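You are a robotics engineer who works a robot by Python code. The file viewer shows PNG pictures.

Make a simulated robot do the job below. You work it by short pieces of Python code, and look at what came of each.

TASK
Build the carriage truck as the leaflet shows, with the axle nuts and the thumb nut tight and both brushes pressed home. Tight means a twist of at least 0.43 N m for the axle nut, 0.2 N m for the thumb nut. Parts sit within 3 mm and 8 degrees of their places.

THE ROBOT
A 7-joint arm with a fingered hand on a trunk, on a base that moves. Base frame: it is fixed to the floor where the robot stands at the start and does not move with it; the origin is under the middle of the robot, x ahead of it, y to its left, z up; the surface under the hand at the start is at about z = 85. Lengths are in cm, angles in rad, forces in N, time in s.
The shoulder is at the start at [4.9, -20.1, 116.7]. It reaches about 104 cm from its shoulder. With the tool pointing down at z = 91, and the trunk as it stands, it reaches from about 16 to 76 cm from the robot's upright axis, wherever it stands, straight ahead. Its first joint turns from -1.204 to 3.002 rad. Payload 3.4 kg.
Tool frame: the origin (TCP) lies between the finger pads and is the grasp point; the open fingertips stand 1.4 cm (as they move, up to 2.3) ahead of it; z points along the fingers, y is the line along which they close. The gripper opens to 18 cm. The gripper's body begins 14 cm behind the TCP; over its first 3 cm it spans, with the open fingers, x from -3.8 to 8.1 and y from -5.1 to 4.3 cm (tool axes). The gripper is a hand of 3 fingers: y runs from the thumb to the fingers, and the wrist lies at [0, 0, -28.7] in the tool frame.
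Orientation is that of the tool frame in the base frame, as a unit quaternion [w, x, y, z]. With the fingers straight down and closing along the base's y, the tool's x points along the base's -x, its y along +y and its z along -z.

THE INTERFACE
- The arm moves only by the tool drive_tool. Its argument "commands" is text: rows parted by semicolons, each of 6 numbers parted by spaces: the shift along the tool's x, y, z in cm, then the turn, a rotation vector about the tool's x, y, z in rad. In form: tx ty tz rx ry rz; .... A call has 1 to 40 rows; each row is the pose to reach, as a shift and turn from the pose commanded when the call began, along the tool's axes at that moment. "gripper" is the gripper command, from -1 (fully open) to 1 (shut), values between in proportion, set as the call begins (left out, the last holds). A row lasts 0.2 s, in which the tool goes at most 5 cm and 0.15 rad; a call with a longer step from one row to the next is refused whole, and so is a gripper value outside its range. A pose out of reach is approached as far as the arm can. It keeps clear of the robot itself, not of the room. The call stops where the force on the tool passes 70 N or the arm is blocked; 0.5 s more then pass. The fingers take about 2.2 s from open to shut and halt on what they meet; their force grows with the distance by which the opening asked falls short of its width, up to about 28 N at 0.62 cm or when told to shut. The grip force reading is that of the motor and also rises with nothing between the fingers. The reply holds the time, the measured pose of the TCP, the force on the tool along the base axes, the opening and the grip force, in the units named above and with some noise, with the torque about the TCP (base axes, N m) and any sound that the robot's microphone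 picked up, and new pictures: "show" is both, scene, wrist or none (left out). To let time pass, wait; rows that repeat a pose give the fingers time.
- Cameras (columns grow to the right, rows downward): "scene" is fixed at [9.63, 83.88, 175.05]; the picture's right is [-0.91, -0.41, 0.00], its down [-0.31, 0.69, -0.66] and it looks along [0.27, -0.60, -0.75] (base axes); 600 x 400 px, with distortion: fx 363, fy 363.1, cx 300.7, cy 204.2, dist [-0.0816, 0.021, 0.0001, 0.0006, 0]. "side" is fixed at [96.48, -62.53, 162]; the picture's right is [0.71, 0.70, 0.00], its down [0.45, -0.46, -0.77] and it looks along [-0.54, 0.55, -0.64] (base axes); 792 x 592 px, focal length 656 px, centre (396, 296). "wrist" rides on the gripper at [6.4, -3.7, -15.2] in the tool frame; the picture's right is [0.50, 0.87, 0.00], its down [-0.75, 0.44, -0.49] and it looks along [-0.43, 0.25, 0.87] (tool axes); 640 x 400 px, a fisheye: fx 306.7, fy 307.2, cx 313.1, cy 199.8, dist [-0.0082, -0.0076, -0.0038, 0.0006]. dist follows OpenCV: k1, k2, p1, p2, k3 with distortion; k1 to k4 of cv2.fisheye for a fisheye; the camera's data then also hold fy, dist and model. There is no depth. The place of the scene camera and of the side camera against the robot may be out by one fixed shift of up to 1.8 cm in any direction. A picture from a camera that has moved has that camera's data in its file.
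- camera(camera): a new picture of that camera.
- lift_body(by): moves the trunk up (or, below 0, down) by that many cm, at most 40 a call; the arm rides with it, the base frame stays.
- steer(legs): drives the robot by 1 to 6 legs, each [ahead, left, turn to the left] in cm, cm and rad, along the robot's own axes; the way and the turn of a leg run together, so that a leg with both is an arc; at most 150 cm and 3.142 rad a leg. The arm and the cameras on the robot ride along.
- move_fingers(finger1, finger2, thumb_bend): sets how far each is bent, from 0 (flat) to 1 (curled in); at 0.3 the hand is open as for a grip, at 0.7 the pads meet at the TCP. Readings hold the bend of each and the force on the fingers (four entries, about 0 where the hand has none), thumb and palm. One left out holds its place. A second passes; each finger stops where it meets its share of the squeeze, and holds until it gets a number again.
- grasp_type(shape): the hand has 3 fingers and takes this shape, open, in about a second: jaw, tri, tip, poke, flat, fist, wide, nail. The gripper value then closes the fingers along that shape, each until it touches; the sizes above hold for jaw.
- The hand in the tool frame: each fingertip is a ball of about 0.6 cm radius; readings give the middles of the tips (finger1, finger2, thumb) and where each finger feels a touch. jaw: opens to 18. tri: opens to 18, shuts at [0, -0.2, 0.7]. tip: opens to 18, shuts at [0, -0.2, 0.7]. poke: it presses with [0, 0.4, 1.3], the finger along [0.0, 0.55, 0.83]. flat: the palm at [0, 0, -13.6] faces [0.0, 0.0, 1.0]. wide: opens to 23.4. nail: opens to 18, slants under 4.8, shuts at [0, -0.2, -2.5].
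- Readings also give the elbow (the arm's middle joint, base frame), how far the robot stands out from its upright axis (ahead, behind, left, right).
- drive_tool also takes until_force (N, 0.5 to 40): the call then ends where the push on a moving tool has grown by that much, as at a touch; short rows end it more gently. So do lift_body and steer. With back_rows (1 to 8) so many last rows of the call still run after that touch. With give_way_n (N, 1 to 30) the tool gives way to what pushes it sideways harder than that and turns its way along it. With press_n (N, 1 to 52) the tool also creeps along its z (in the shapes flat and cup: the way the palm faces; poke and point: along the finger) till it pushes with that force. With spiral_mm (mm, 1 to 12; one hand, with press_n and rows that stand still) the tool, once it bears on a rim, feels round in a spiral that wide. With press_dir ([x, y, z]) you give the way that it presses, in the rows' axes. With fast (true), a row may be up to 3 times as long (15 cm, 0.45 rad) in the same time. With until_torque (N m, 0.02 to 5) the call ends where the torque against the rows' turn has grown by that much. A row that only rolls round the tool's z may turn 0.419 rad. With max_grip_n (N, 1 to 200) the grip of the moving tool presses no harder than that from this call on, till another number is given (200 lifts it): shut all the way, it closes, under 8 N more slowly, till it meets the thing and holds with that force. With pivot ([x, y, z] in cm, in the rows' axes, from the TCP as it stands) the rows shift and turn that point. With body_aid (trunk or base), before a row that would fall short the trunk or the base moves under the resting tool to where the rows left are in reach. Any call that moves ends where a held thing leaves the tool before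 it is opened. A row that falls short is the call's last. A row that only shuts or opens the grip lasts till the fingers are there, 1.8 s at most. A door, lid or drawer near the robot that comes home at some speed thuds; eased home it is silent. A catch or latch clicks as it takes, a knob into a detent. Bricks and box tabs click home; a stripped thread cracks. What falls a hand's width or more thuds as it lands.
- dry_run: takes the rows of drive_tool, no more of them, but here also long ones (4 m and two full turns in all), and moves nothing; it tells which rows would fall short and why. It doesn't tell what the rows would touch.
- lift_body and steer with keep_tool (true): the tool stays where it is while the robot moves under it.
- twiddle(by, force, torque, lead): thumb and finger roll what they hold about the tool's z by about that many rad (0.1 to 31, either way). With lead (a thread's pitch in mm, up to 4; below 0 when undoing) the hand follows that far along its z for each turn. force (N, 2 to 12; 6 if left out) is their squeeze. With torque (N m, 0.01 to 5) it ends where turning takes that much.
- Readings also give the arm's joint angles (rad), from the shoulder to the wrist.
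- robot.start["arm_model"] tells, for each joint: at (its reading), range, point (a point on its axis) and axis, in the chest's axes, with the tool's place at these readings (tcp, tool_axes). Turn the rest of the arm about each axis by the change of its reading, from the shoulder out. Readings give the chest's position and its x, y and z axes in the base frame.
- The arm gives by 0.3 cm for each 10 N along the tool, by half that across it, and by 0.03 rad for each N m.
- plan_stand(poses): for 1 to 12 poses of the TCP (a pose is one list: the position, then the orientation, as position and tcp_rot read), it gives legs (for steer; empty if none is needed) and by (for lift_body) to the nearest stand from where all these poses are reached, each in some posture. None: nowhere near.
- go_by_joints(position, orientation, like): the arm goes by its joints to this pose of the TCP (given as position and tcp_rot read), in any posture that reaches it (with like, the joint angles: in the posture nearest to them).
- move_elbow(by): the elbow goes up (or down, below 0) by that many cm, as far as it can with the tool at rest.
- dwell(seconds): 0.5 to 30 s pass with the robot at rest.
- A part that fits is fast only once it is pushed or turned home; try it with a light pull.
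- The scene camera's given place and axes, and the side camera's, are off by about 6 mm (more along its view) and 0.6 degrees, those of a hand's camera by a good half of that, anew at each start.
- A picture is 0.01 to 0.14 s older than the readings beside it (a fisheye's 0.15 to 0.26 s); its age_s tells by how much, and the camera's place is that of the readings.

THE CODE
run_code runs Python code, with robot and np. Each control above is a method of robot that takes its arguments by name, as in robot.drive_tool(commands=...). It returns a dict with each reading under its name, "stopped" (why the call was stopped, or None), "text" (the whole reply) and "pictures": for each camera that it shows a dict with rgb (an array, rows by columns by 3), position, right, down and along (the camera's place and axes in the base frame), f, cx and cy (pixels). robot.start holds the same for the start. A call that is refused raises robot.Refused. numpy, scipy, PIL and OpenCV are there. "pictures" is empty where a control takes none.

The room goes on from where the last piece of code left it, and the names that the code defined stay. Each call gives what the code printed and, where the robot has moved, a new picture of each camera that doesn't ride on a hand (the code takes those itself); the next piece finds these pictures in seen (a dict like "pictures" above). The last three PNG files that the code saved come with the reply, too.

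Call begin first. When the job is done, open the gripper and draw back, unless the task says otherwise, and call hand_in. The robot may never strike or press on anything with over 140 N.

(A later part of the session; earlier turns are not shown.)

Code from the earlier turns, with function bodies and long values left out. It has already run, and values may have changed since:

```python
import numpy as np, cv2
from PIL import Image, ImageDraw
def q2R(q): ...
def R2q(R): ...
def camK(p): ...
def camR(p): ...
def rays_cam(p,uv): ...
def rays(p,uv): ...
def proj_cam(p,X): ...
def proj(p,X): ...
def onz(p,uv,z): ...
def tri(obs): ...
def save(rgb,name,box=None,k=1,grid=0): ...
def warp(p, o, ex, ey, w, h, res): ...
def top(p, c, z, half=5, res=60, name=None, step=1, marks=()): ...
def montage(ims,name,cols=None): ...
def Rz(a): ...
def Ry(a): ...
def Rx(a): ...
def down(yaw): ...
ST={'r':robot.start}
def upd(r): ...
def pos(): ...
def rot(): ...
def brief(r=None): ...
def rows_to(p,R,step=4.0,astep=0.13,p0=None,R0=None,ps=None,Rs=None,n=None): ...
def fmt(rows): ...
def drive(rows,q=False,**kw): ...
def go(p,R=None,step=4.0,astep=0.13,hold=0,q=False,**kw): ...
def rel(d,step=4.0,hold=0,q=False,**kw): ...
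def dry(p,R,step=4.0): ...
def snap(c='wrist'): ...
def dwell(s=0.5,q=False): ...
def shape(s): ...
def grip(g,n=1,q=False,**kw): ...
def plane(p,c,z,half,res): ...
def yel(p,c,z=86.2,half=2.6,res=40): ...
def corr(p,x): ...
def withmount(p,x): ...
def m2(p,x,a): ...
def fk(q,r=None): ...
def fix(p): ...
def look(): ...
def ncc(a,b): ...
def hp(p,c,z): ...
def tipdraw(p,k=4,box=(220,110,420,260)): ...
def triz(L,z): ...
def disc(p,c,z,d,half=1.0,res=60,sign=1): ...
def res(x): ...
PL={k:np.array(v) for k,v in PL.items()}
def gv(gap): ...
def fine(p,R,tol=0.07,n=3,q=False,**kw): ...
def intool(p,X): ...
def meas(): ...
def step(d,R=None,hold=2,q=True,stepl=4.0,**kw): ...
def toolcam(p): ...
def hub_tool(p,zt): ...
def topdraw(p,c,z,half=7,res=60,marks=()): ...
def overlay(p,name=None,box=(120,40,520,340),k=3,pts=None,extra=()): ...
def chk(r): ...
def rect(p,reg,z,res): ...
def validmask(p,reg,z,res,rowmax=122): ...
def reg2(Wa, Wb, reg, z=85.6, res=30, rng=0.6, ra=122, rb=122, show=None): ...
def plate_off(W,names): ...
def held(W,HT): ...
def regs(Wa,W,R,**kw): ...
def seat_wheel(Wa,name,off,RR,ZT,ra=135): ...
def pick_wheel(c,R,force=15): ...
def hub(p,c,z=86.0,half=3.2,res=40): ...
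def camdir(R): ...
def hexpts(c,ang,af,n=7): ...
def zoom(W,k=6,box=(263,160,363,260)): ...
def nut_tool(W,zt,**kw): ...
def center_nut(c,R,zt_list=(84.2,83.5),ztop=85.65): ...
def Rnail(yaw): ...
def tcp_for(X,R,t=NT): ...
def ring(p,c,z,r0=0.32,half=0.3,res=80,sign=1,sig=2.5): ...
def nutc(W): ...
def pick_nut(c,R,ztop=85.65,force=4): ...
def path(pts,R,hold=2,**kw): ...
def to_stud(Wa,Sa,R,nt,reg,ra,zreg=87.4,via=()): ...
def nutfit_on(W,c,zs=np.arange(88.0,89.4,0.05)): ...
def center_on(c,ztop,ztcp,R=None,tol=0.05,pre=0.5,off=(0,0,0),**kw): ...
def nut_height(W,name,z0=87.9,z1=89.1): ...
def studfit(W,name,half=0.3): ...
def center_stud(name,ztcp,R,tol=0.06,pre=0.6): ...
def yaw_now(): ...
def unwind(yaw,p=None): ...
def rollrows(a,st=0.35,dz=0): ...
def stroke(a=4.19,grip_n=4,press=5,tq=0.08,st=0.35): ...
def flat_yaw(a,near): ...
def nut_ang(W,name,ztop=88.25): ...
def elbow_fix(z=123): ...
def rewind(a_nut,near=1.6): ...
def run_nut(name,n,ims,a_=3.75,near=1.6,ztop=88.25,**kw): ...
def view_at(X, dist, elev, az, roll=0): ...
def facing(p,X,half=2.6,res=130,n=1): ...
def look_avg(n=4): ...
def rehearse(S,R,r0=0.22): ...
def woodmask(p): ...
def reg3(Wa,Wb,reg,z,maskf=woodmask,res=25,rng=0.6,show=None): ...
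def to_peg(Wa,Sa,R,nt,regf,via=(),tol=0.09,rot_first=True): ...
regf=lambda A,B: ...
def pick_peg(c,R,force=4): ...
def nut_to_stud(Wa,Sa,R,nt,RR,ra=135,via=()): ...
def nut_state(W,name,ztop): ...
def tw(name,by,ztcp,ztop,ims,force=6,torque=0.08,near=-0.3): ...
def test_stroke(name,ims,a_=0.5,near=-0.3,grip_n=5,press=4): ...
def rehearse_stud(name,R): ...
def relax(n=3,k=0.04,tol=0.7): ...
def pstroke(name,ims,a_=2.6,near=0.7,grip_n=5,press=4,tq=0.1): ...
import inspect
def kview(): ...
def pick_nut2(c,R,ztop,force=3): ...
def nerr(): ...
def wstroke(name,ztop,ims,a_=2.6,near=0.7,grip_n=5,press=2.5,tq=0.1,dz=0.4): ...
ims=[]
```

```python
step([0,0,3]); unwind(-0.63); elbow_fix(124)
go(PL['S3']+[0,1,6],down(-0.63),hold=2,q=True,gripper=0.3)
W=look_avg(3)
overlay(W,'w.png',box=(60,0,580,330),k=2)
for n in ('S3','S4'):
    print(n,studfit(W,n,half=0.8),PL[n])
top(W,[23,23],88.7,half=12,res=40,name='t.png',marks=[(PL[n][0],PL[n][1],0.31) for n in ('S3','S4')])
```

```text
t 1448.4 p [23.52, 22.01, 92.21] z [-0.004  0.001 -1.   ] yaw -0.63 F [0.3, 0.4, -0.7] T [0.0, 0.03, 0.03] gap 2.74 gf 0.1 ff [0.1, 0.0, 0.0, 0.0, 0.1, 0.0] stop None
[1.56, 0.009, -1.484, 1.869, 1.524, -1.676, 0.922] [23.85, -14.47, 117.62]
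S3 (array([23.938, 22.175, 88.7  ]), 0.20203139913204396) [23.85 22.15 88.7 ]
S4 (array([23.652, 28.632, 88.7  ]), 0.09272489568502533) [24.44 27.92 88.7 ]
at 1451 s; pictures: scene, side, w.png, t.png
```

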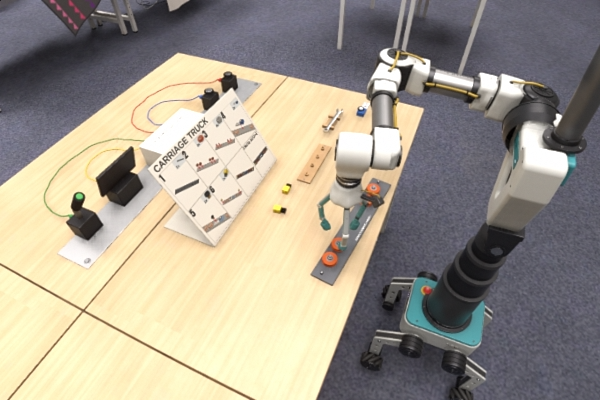

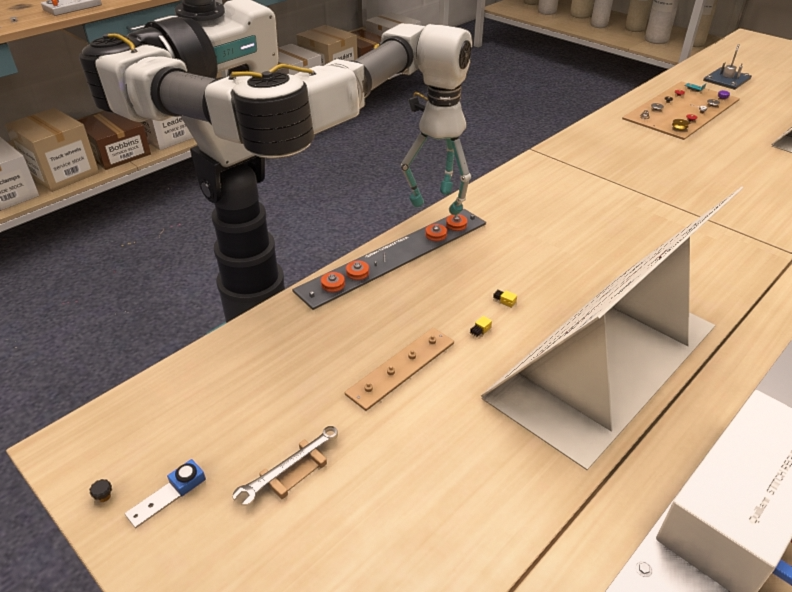

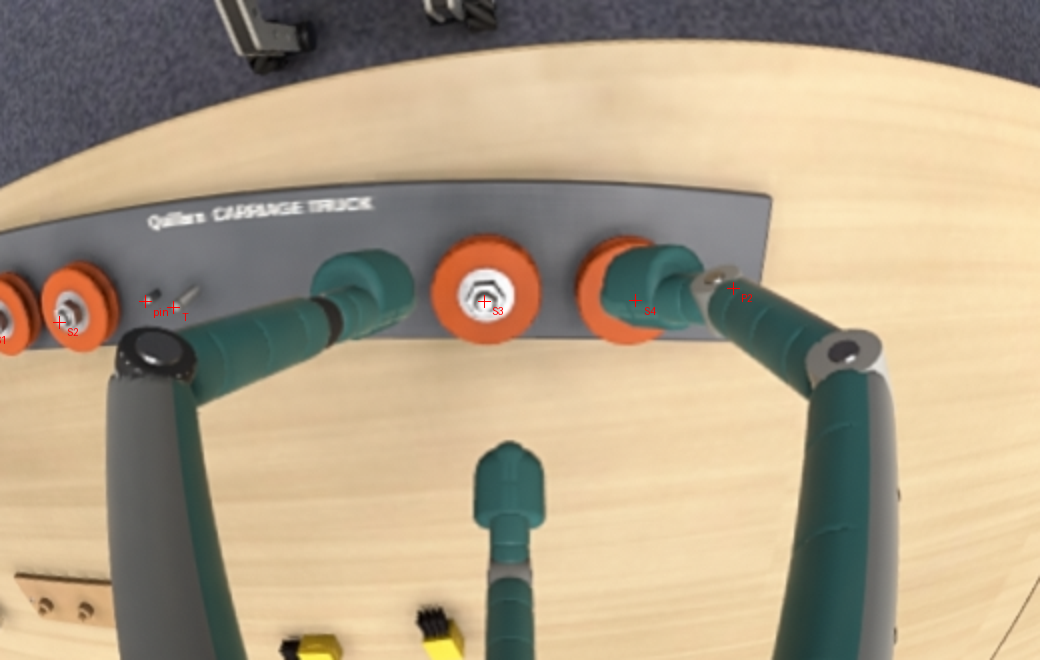

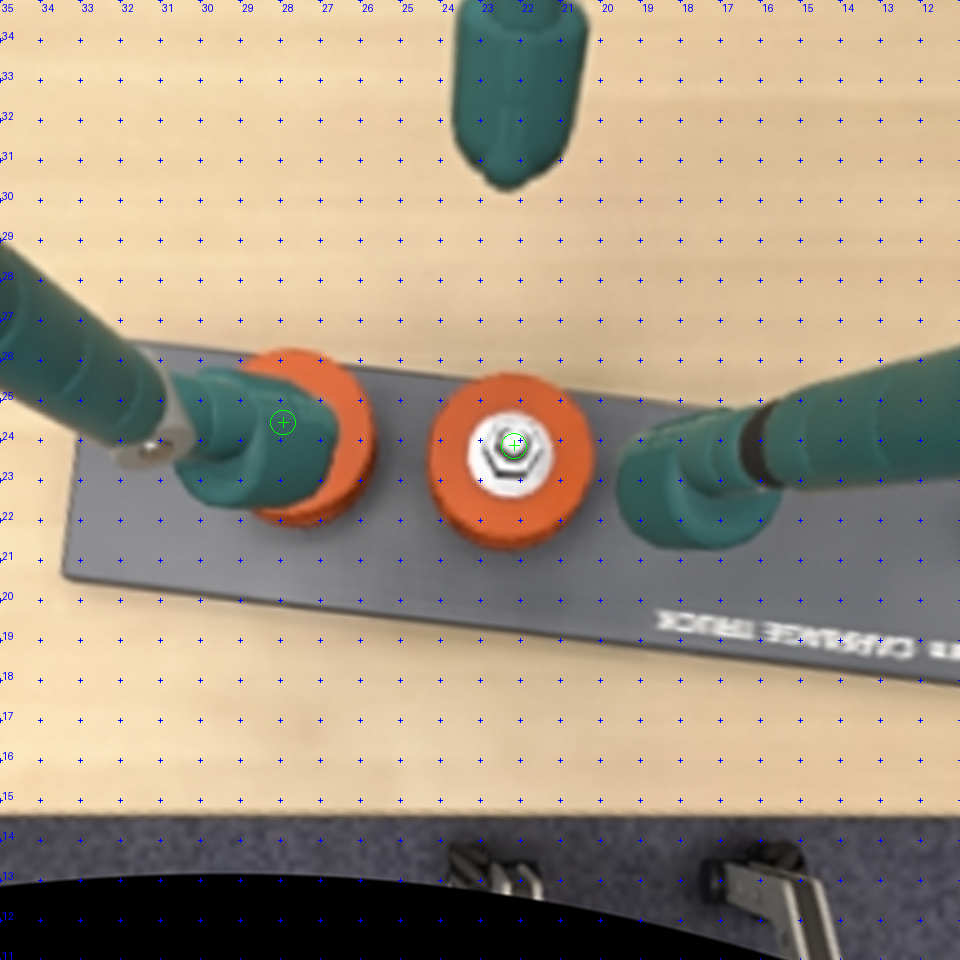

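```python
S0=robot.start['pictures']; print(S0.keys())
A=S0['side']['rgb'] if 'side' in S0 else None
B=snap('side')['rgb']
ims=[]
for box in [(455,195,505,245),(285,270,335,320)]:
    for I in (A,B):
        if I is not None: ims.append(Image.fromarray(I).crop(box).resize((400,400),Image.BICUBIC))
montage(ims,'m.png',2)
```

```text
dict_keys(['scene', 'wrist', 'side'])
at 1451 s; pictures: m.png
```

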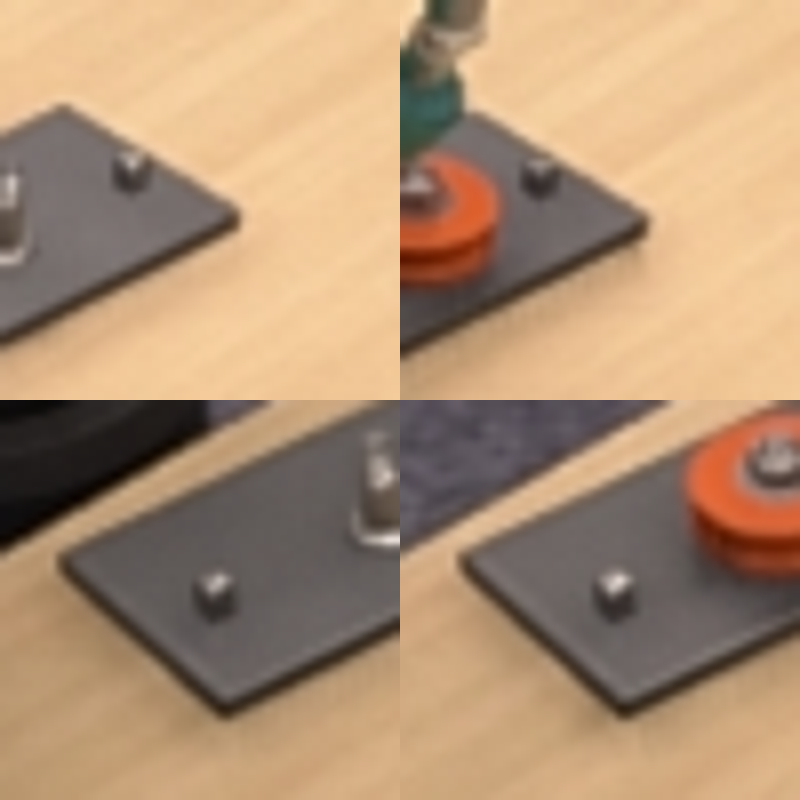

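```python
PL0={k:v.copy() for k,v in PL.items()}
for k in PL: PL[k]=PL0[k]+[0.17*(PL0[k][1]+10)/43,0,0]
go(PL['S3']+[0,0,1.3],down(-0.63),hold=1,q=True,gripper=0.72)
ims=[]
test_stroke('S3',ims)
step([0,0,1.5]); go(PL['S4']+[0,0,1.5],rot(),hold=1,q=True); step([0,0,-0.5])
test_stroke('S4',ims)
montage(ims,'m.png',4)
```

```text
centre [-0.089  0.046  0.155] 0.25
 centre [0.028 0.033 0.128] 0.23
t 1461.1 p [24.06, 22.18, 89.09] z [ 0.006  0.    -1.   ] yaw -0.551 F [-1.0, -2.9, -0.2] T [-0.01, 0.01, 0.03] gap 0.96 gf 4.5 ff [3.6, 4.6, 0.1, 0.1, 4.9, 0.0] stop None
[[0.43, 0.3, 0.76], [-0.7, 0.34, 0.82], [-0.01, -0.59, 0.83]]
t 1462.8 p [23.85, 22.23, 89.03] z [ 0.006  0.003 -1.   ] yaw -1.05 F [0.1, 0.6, 4.2] T [-0.01, 0.0, 0.05] gap 0.96 gf 4.9 ff [4.0, 9.9, 0.0, 0.1, 5.9, 0.0] stop None
[[0.37, 0.31, 0.73], [-0.88, 0.43, 1.0], [-0.19, -0.7, 0.89]]
angle 58 56
 centre [ 0.045  0.067 -0.066] 0.24
 centre [0.009 0.007 0.007] 0.23
t 1477.8 p [24.69, 27.87, 88.97] z [-0.001  0.004 -1.   ] yaw -0.526 F [-0.7, 0.3, 0.0] T [-0.02, 0.01, 0.0] gap 0.94 gf 3.8 ff [3.3, 3.7, 0.0, 0.0, 3.3, 0.0] stop None
[[0.54, 0.31, 0.82], [-0.63, 0.41, 0.84], [-0.02, -0.67, 0.87]]
t 1479.5 p [24.7, 27.99, 88.98] z [-0.002  0.005 -1.   ] yaw -1.028 F [-1.0, 0.8, 4.5] T [-0.03, 0.0, 0.05] gap 0.95 gf 5.4 ff [4.9, 9.4, 0.0, 0.0, 6.0, 0.1] stop None
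[[0.51, 0.45, 0.71], [-0.73, 0.53, 0.96], [-0.13, -0.68, 0.8]]
angle 0 0
at 1482 s; pictures: scene, side, m.png
```

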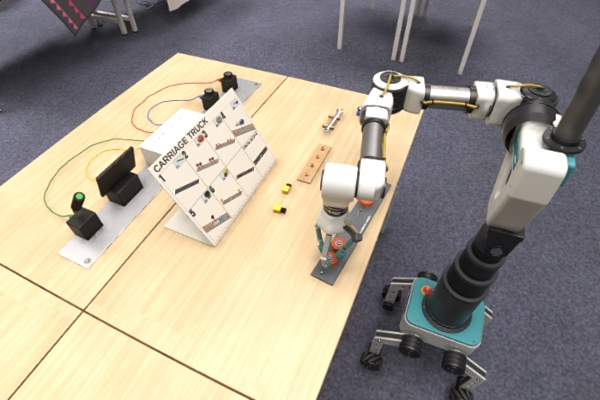

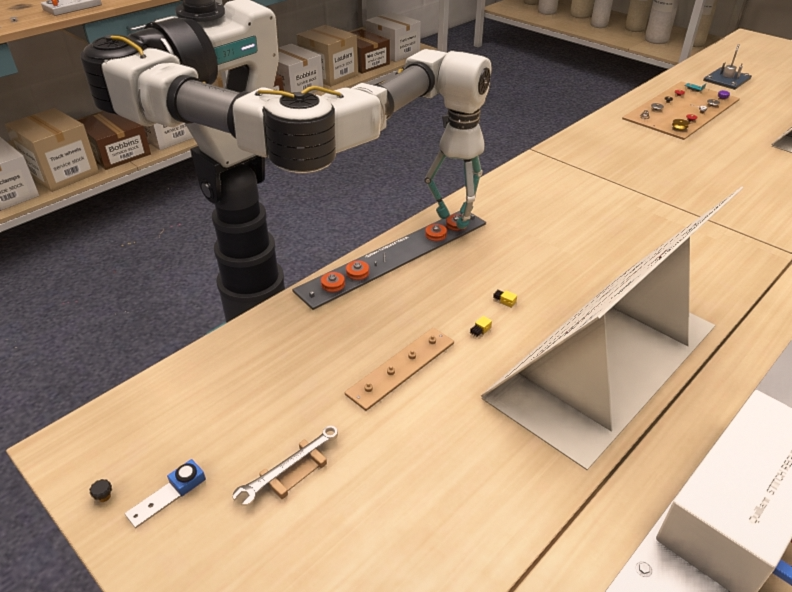

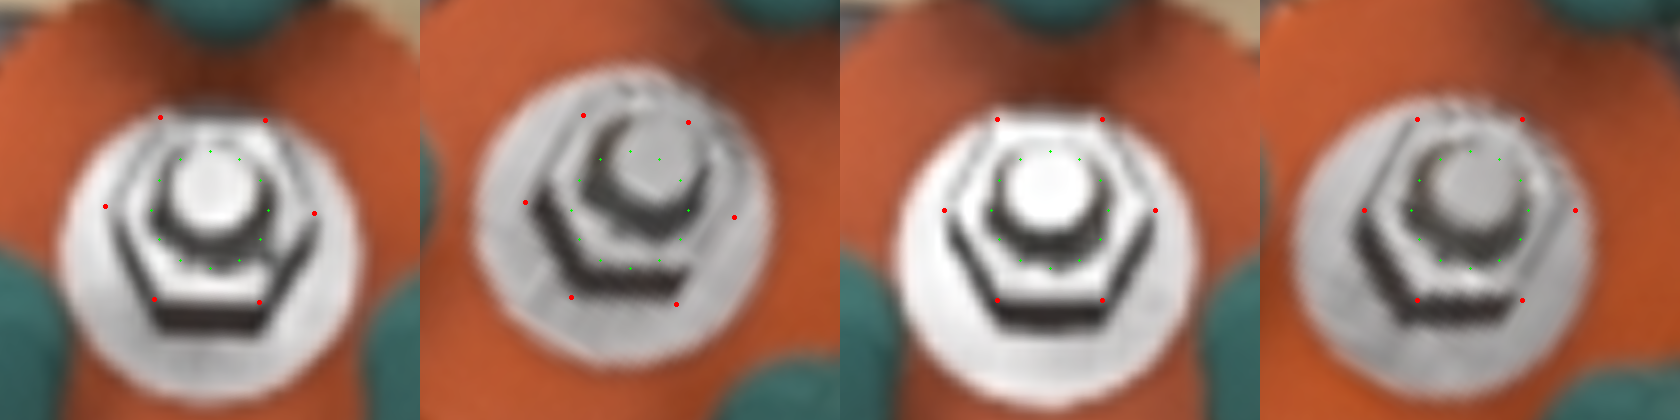

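```python
step([0,0,8]); grip(0.4,q=True)
import types
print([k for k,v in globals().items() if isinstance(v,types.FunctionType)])
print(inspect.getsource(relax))
print(ST['r']['text'])
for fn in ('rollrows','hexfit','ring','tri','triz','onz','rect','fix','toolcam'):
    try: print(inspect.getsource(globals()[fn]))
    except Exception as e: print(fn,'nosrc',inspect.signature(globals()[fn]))
```

```text
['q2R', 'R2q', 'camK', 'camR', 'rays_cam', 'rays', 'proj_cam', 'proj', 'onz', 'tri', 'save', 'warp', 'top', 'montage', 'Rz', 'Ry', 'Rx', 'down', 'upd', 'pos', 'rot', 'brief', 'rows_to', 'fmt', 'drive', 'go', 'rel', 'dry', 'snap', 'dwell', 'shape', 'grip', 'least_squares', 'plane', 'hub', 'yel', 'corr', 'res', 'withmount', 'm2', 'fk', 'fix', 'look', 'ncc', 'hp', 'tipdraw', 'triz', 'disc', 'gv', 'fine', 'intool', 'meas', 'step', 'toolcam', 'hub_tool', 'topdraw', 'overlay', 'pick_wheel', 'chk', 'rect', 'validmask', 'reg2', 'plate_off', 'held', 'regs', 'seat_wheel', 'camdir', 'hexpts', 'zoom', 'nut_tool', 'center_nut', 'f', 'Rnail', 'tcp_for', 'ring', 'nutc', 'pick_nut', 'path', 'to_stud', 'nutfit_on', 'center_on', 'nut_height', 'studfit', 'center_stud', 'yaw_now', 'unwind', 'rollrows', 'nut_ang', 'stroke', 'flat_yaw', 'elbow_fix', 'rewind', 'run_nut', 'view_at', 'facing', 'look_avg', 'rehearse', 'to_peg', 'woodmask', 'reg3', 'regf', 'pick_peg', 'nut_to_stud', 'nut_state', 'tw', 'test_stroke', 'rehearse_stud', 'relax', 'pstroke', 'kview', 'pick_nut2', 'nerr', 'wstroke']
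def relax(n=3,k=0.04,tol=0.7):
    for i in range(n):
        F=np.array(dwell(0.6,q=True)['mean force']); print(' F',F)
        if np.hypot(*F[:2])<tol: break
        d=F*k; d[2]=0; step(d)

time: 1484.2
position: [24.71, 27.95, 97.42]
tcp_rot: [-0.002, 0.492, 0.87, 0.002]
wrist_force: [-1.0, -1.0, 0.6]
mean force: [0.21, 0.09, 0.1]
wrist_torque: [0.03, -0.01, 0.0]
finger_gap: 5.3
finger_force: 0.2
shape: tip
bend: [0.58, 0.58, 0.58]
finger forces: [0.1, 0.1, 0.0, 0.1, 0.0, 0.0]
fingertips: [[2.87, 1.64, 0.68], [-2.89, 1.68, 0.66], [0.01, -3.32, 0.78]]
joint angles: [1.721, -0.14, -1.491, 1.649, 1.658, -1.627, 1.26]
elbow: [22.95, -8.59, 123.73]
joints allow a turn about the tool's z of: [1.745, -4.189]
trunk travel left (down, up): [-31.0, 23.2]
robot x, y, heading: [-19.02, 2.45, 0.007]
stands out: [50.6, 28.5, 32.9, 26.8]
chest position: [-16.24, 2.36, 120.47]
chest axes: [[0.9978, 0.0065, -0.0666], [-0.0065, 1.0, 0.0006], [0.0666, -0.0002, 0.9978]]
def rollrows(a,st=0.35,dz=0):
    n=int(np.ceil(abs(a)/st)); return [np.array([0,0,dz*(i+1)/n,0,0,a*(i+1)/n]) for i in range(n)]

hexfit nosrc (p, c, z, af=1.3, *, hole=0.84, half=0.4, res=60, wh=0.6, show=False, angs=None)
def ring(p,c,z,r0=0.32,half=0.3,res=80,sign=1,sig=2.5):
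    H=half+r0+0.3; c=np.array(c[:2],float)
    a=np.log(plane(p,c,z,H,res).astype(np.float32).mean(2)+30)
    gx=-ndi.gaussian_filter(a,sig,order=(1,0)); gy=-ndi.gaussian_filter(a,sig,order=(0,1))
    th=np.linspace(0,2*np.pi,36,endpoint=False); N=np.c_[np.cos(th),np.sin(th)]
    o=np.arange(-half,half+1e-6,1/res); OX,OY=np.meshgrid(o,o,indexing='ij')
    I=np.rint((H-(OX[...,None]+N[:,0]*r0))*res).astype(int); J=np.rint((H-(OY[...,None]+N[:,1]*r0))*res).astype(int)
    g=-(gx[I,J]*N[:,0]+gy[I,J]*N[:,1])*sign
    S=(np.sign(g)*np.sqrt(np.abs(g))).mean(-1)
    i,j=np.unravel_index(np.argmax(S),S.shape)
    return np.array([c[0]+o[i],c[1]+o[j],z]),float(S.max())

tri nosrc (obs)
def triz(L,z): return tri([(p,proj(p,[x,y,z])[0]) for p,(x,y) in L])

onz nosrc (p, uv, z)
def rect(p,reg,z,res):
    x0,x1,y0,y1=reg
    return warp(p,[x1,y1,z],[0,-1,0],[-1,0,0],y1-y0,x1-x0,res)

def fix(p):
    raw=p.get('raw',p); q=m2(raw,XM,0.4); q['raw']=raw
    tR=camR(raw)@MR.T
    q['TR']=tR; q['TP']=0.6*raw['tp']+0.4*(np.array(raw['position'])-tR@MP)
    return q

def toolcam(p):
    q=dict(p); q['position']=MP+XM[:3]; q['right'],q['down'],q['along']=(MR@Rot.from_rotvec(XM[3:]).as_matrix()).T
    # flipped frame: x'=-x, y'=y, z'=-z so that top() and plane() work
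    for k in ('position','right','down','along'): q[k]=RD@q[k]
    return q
at 1484 s; pictures: scene, side
```

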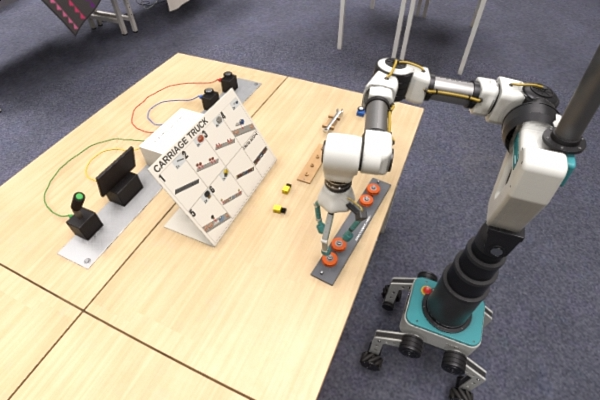

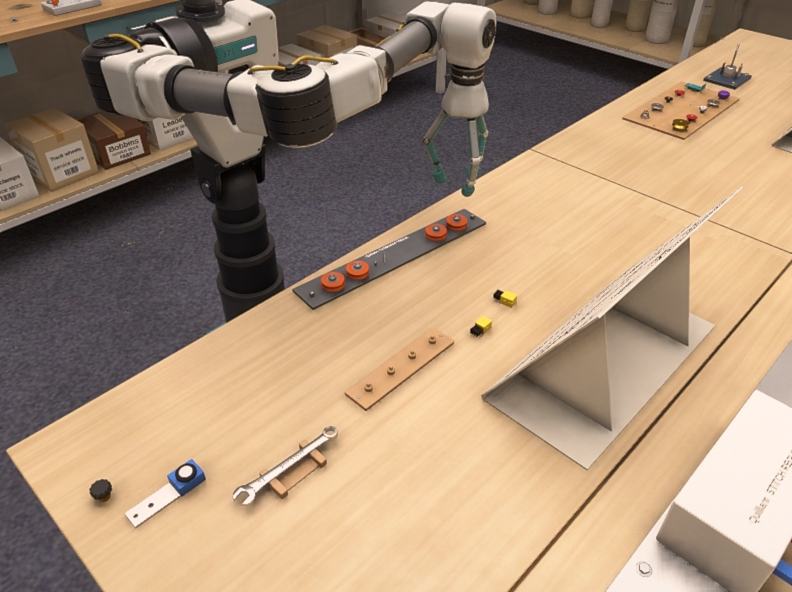

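```python
Rsp=down(-1.597)
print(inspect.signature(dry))
go([30,5,102],down(-1.0),q=True)
print(dry([46.8,-34.3,87.3],Rsp))
shape('jaw'); grip(0.5,q=True)
go([46.8,-34.3,98],Rsp,hold=1); elbow_fix(126)
go([46.8,-34.3,91],Rsp,hold=2,step=2); print(ST['r']['joint angles'],ST['r']['elbow'])
W1=look_avg(4)
save(W1['rgb'],'w.png',k=2)
top(W1,[46.8,-34.5],86.9,half=10,res=50,name='t.png')
```

```text
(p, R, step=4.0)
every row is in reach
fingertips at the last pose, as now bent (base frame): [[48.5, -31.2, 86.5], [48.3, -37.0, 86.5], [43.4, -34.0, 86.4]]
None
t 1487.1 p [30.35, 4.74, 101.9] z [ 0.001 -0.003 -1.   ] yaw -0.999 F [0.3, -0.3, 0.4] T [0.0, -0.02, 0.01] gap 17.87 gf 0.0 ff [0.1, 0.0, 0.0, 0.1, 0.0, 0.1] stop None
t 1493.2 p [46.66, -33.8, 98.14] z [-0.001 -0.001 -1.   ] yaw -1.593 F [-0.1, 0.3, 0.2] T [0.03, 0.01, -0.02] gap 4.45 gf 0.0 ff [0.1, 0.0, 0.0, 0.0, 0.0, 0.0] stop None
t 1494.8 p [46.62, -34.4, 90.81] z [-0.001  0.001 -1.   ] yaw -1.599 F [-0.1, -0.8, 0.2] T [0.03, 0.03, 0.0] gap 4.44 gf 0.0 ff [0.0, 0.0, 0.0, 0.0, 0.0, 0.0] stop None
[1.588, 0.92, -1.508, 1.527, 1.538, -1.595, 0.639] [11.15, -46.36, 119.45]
at 1495 s; pictures: scene, side, w.png, t.png
```

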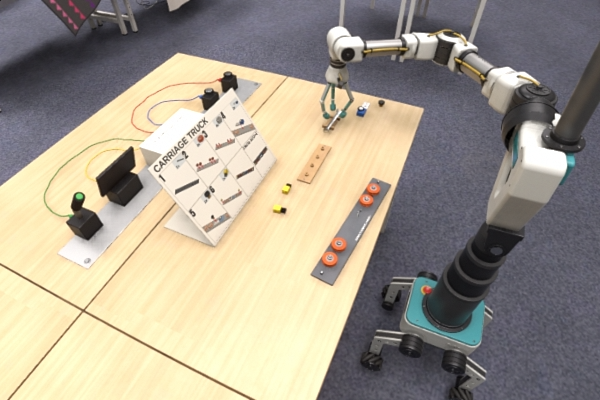

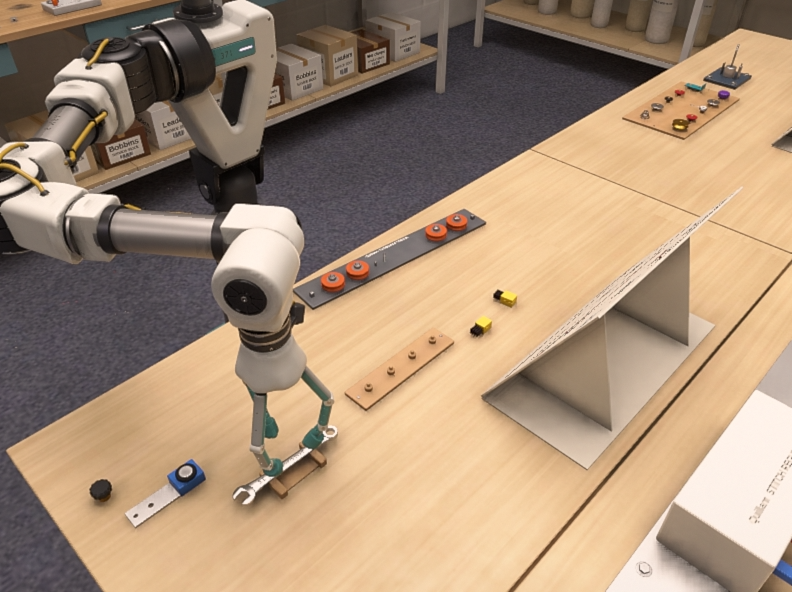

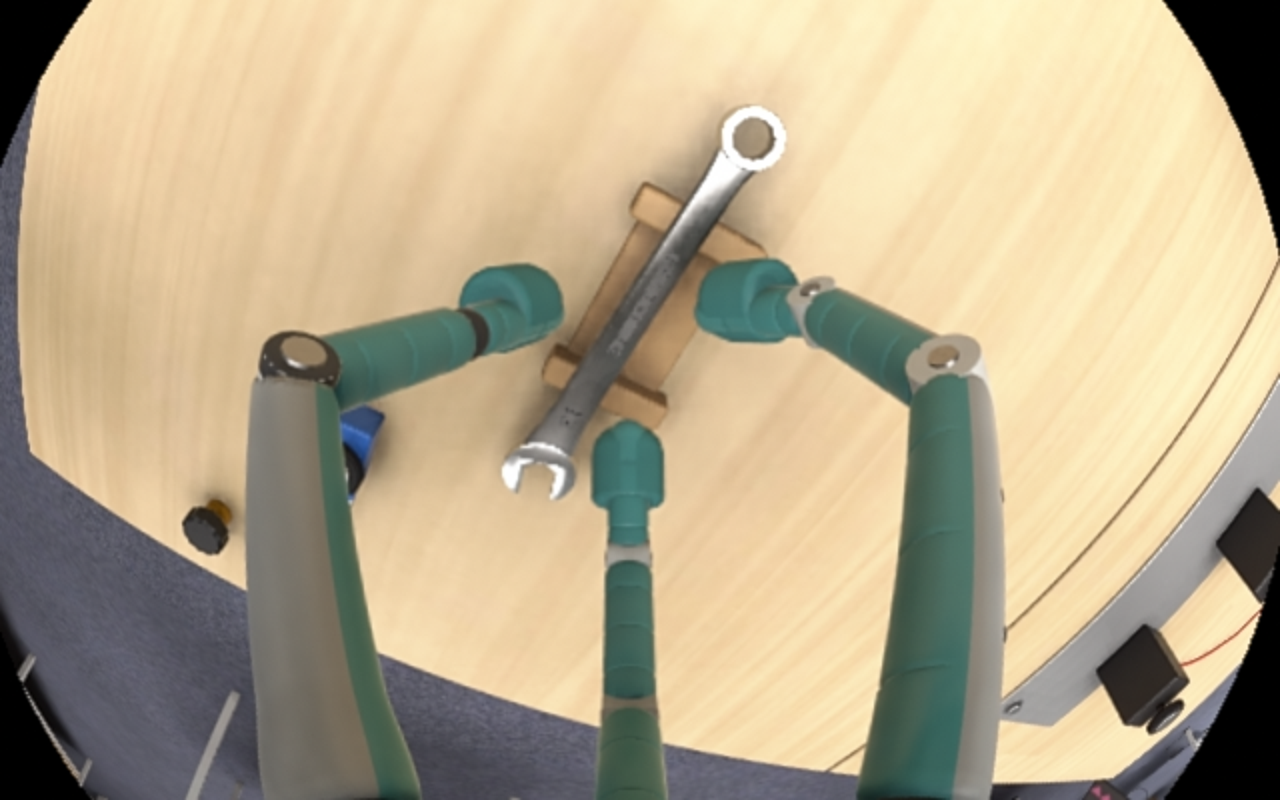

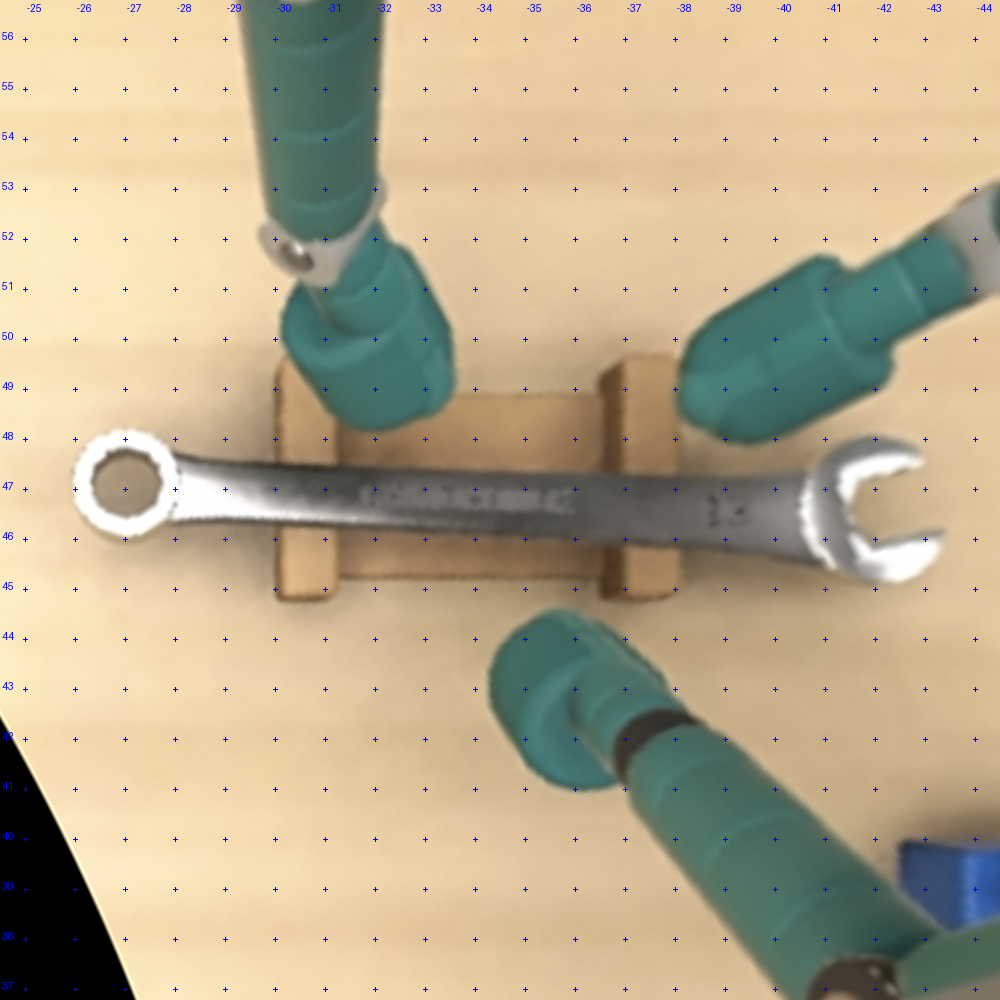

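```python
grip(-0.2,q=True)
V=[]
for p in ([50.5,-33.4,89.2],[46.8,-27.5,89.5],[44.5,-37,89.5],[50.5,-48.5,91]):
    go([p[0],p[1],max(p[2],pos()[2])],Rsp,q=True) if p[1]<-45 else None
    go(p,Rsp,hold=2,q=True,step=2.5,until_force=3); V.append(look_avg(4))
ims=[top(V[0],[47.1,-27.0],87.1,half=1.6,res=150),top(V[3],[46.7,-42],87.0,half=2,res=120)]
ims+=[facing(V[1],np.array([47.1,-27.0,86.9]),half=2.4,res=100)[0],facing(V[2],np.array([46.7,-42,86.9]),half=2.4,res=100)[0]]
ims+=[facing(V[2],np.array([47.1,-27.0,86.9]),half=2.4,res=100)[0],facing(V[3],np.array([47.1,-27,86.9]),half=2.4,res=100)[0]]
montage(ims,'m.png',2)
```

```text
at 1509 s; pictures: scene, side, m.png
```

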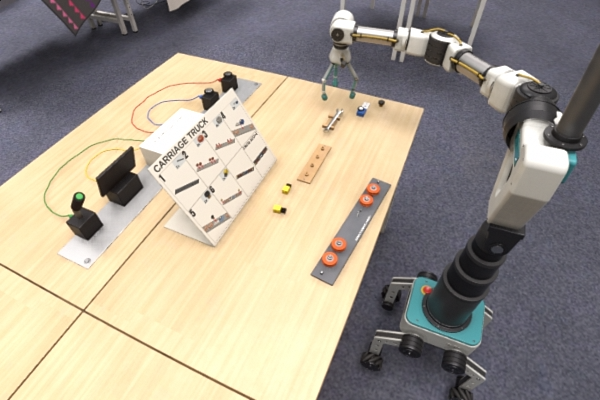

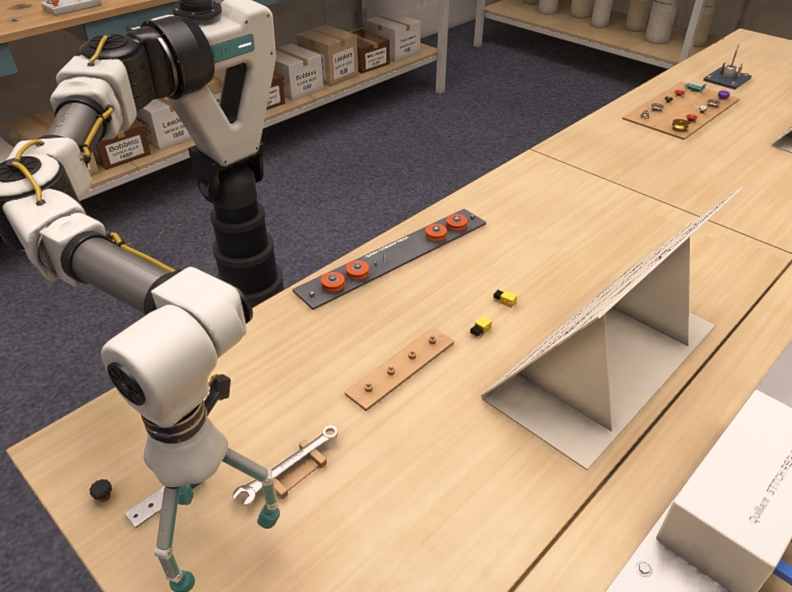

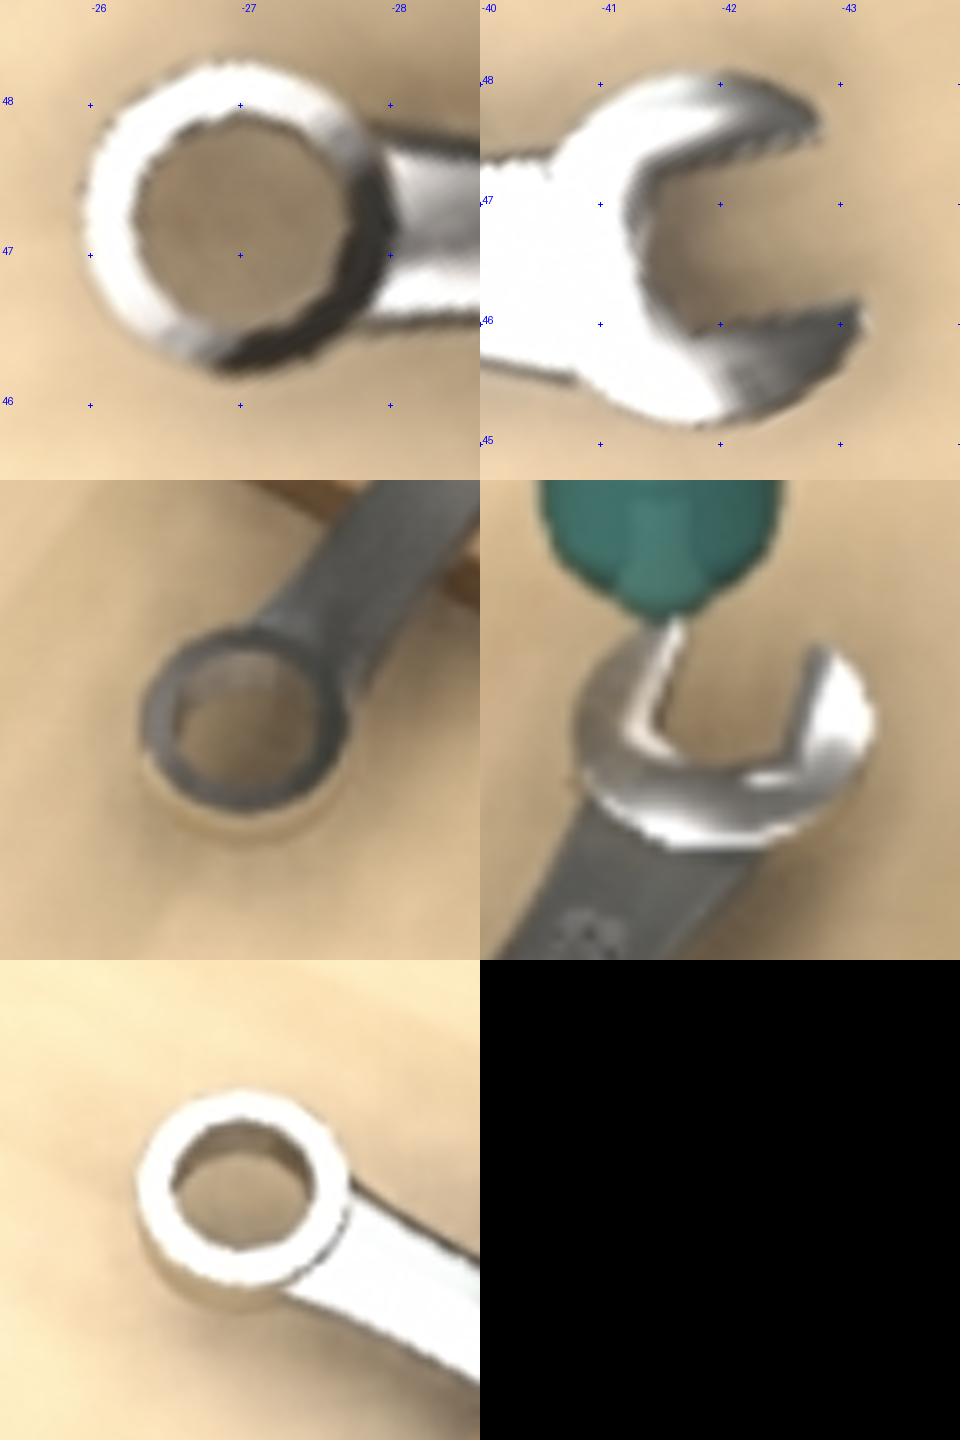

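```python
go([48,-40,96],Rsp,q=True,gripper=0.6); go([46.8,-34,96],Rsp,q=True)
unwind(1.536); Rsp=down(1.536)
grip(0.70,q=True)
go([46.8-0.5,-34,90.0],Rsp,hold=2,step=2)
W=look_avg(3); print(ST['r']['fingertips'])
tips=[W['TP']+W['TR']@np.array(t) for t in ST['r']['fingertips']]
top(W,[46.8,-34.5],86.9,half=10,res=50,name='t.png',marks=[(t[0],t[1],0.6) for t in tips])
Wsp0=W
```

```text
t 1518.8 p [46.77, -33.94, 95.94] z [ 0.     0.003 -1.   ] yaw 1.531 F [0.7, -0.4, 0.8] T [0.03, 0.02, -0.01] gap 3.48 gf 0.0 ff [0.0, 0.1, 0.0, 0.0, 0.0, 0.0] stop None
[1.641, 0.906, -1.461, 1.515, 1.566, -1.686, -2.487] [11.81, -45.68, 121.1]
t 1520.8 p [46.28, -33.89, 90.0] z [ 0.001 -0.004 -1.   ] yaw 1.54 F [0.3, 0.1, -0.5] T [-0.02, 0.02, 0.0] gap 2.64 gf 0.0 ff [0.1, 0.0, 0.1, 0.0, 0.1, 0.0] stop None
[[1.66, 0.95, 0.83], [-1.69, 1.03, 0.72], [-0.03, -1.98, 0.62]]
at 1521 s; pictures: scene, side, t.png
```

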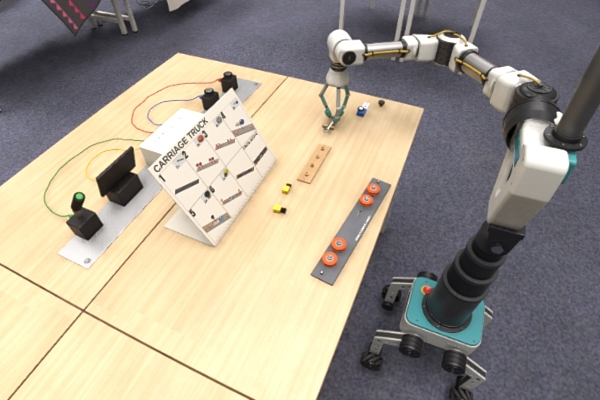

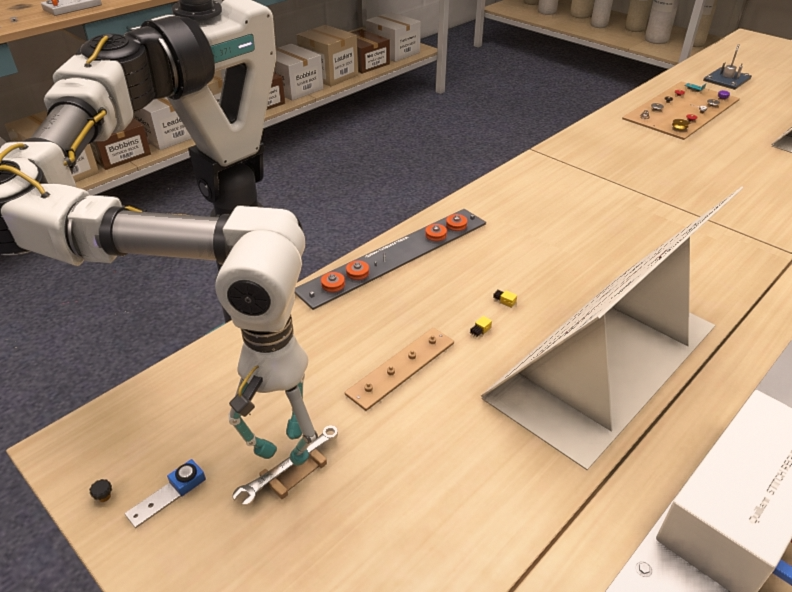

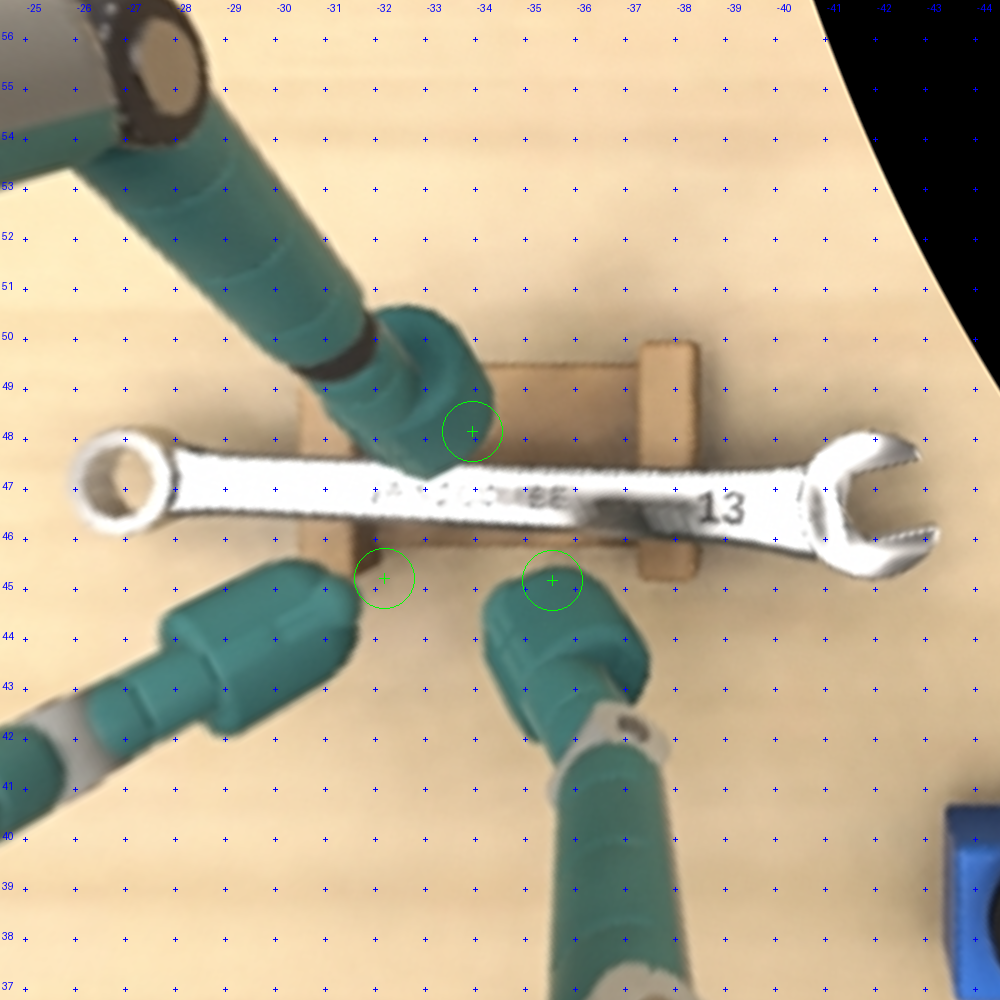

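```python
step([0.15,-0.38,-1.0])
W=look(); print(W['TP'])
r=step([0,0,87.3-W['TP'][2]],stepl=0.2,until_force=1.5,q=False); print(r.get('touch'))
W=look_avg(3); print(W['TP'])
tips=[W['TP']+W['TR']@np.array(t) for t in ST['r']['fingertips']]; print(np.round(tips,2))
top(W,[46.8,-34.5],86.8,half=10,res=50,name='t.png',marks=[(t[0],t[1],0.6) for t in tips])
Wsp1=W
```

```text
[ 46.366 -34.272  89.002]
t 1524.0 p [46.5, -34.37, 87.43] z [ 0.003 -0.003 -1.   ] yaw 1.54 F [-0.6, -0.3, 0.4] T [0.0, 0.03, 0.01] gap 2.64 gf 0.1 ff [0.1, 0.0, 0.0, 0.0, 0.0, 0.0] stop None
None
[ 46.465 -34.432  87.442]
[[ 45.36 -36.09  86.69]
 [ 45.49 -32.71  86.71]
 [ 48.45 -34.47  86.83]]
at 1524 s; pictures: scene, side, t.png
```

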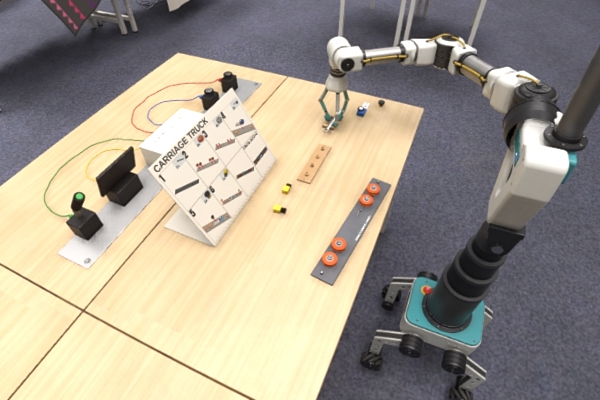

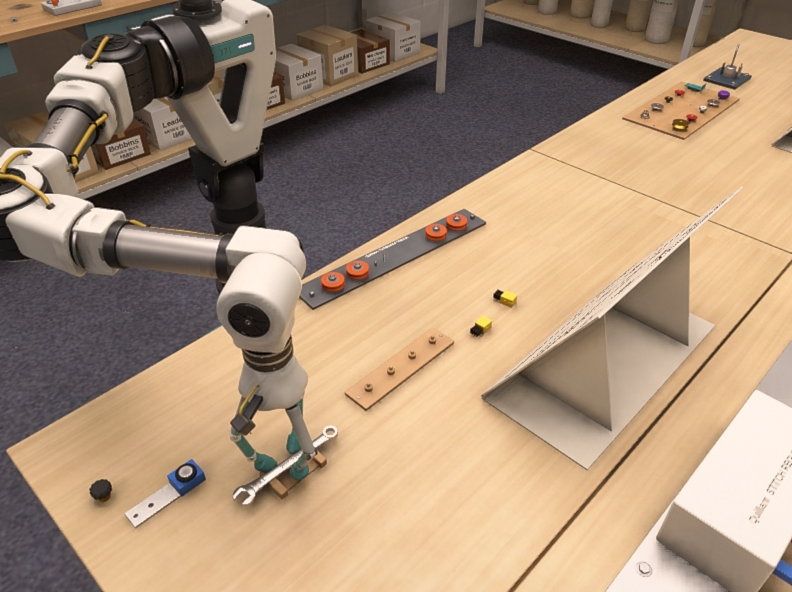

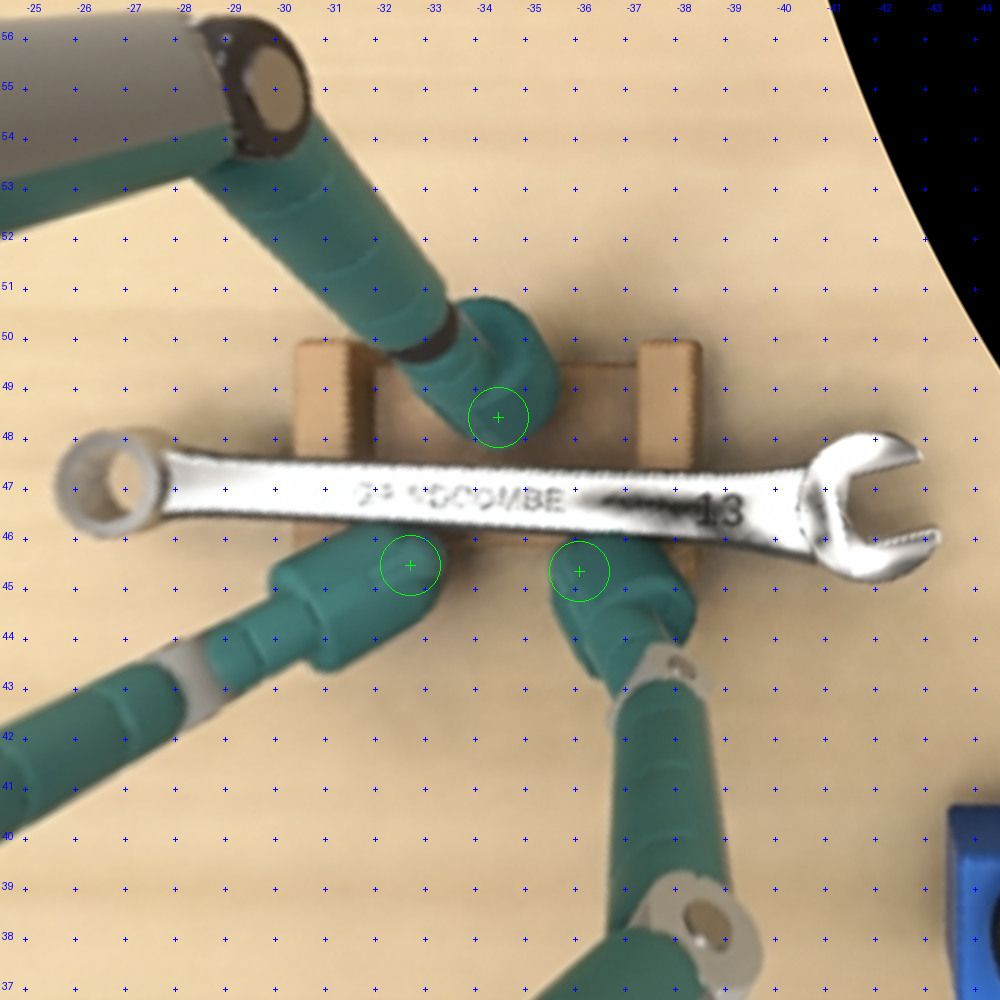

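```python
step([-0.08,0.1,-0.12],until_force=1.5)
r=drive([np.zeros(6)]*6,gripper=1,max_grip_n=7); print(r['fingertips'],r.get('touch'))
r=dwell(1); print(r['fingertips'],r.get('touch'))
W=look_avg(3)
tips=[W['TP']+W['TR']@np.array(t) for t in ST['r']['fingertips']]; print(np.round(tips,2))
top(W,[46.8,-34.5],86.8,half=10,res=50,name='t.png',marks=[(t[0],t[1],0.6) for t in tips])
```

```text
t 1526.5 p [46.4, -34.41, 87.28] z [ 0.003 -0.003 -1.   ] yaw 1.54 F [0.4, 1.0, -1.0] T [-0.01, -0.02, -0.01] gap 1.42 gf 7.4 ff [7.5, 4.7, 0.0, 0.1, 8.1, 0.0] stop None
[[0.21, 0.52, 0.7], [-0.71, 0.51, 0.52], [0.03, -1.67, 0.71]] [[0.12, 0.17, 0.68], [-0.53, 0.23, 0.53], [0.01, -1.24, 0.7]]
t 1527.5 p [46.4, -34.41, 87.29] z [ 0.003 -0.003 -1.   ] yaw 1.54 F [0.6, -0.2, 0.0] T [0.01, -0.02, -0.02] gap 1.41 gf 7.0 ff [8.1, 4.4, 0.0, 0.0, 8.7, 0.0] stop None
[[0.24, 0.41, 0.55], [-0.69, 0.45, 0.61], [0.03, -1.67, 0.71]] [[0.24, 0.11, 0.59], [-0.54, 0.13, 0.58], [0.04, -1.24, 0.72]]
[[ 45.89 -34.61  86.7 ]
 [ 45.88 -33.68  86.63]
 [ 47.98 -34.47  86.54]]
at 1528 s; pictures: scene, side, t.png
```

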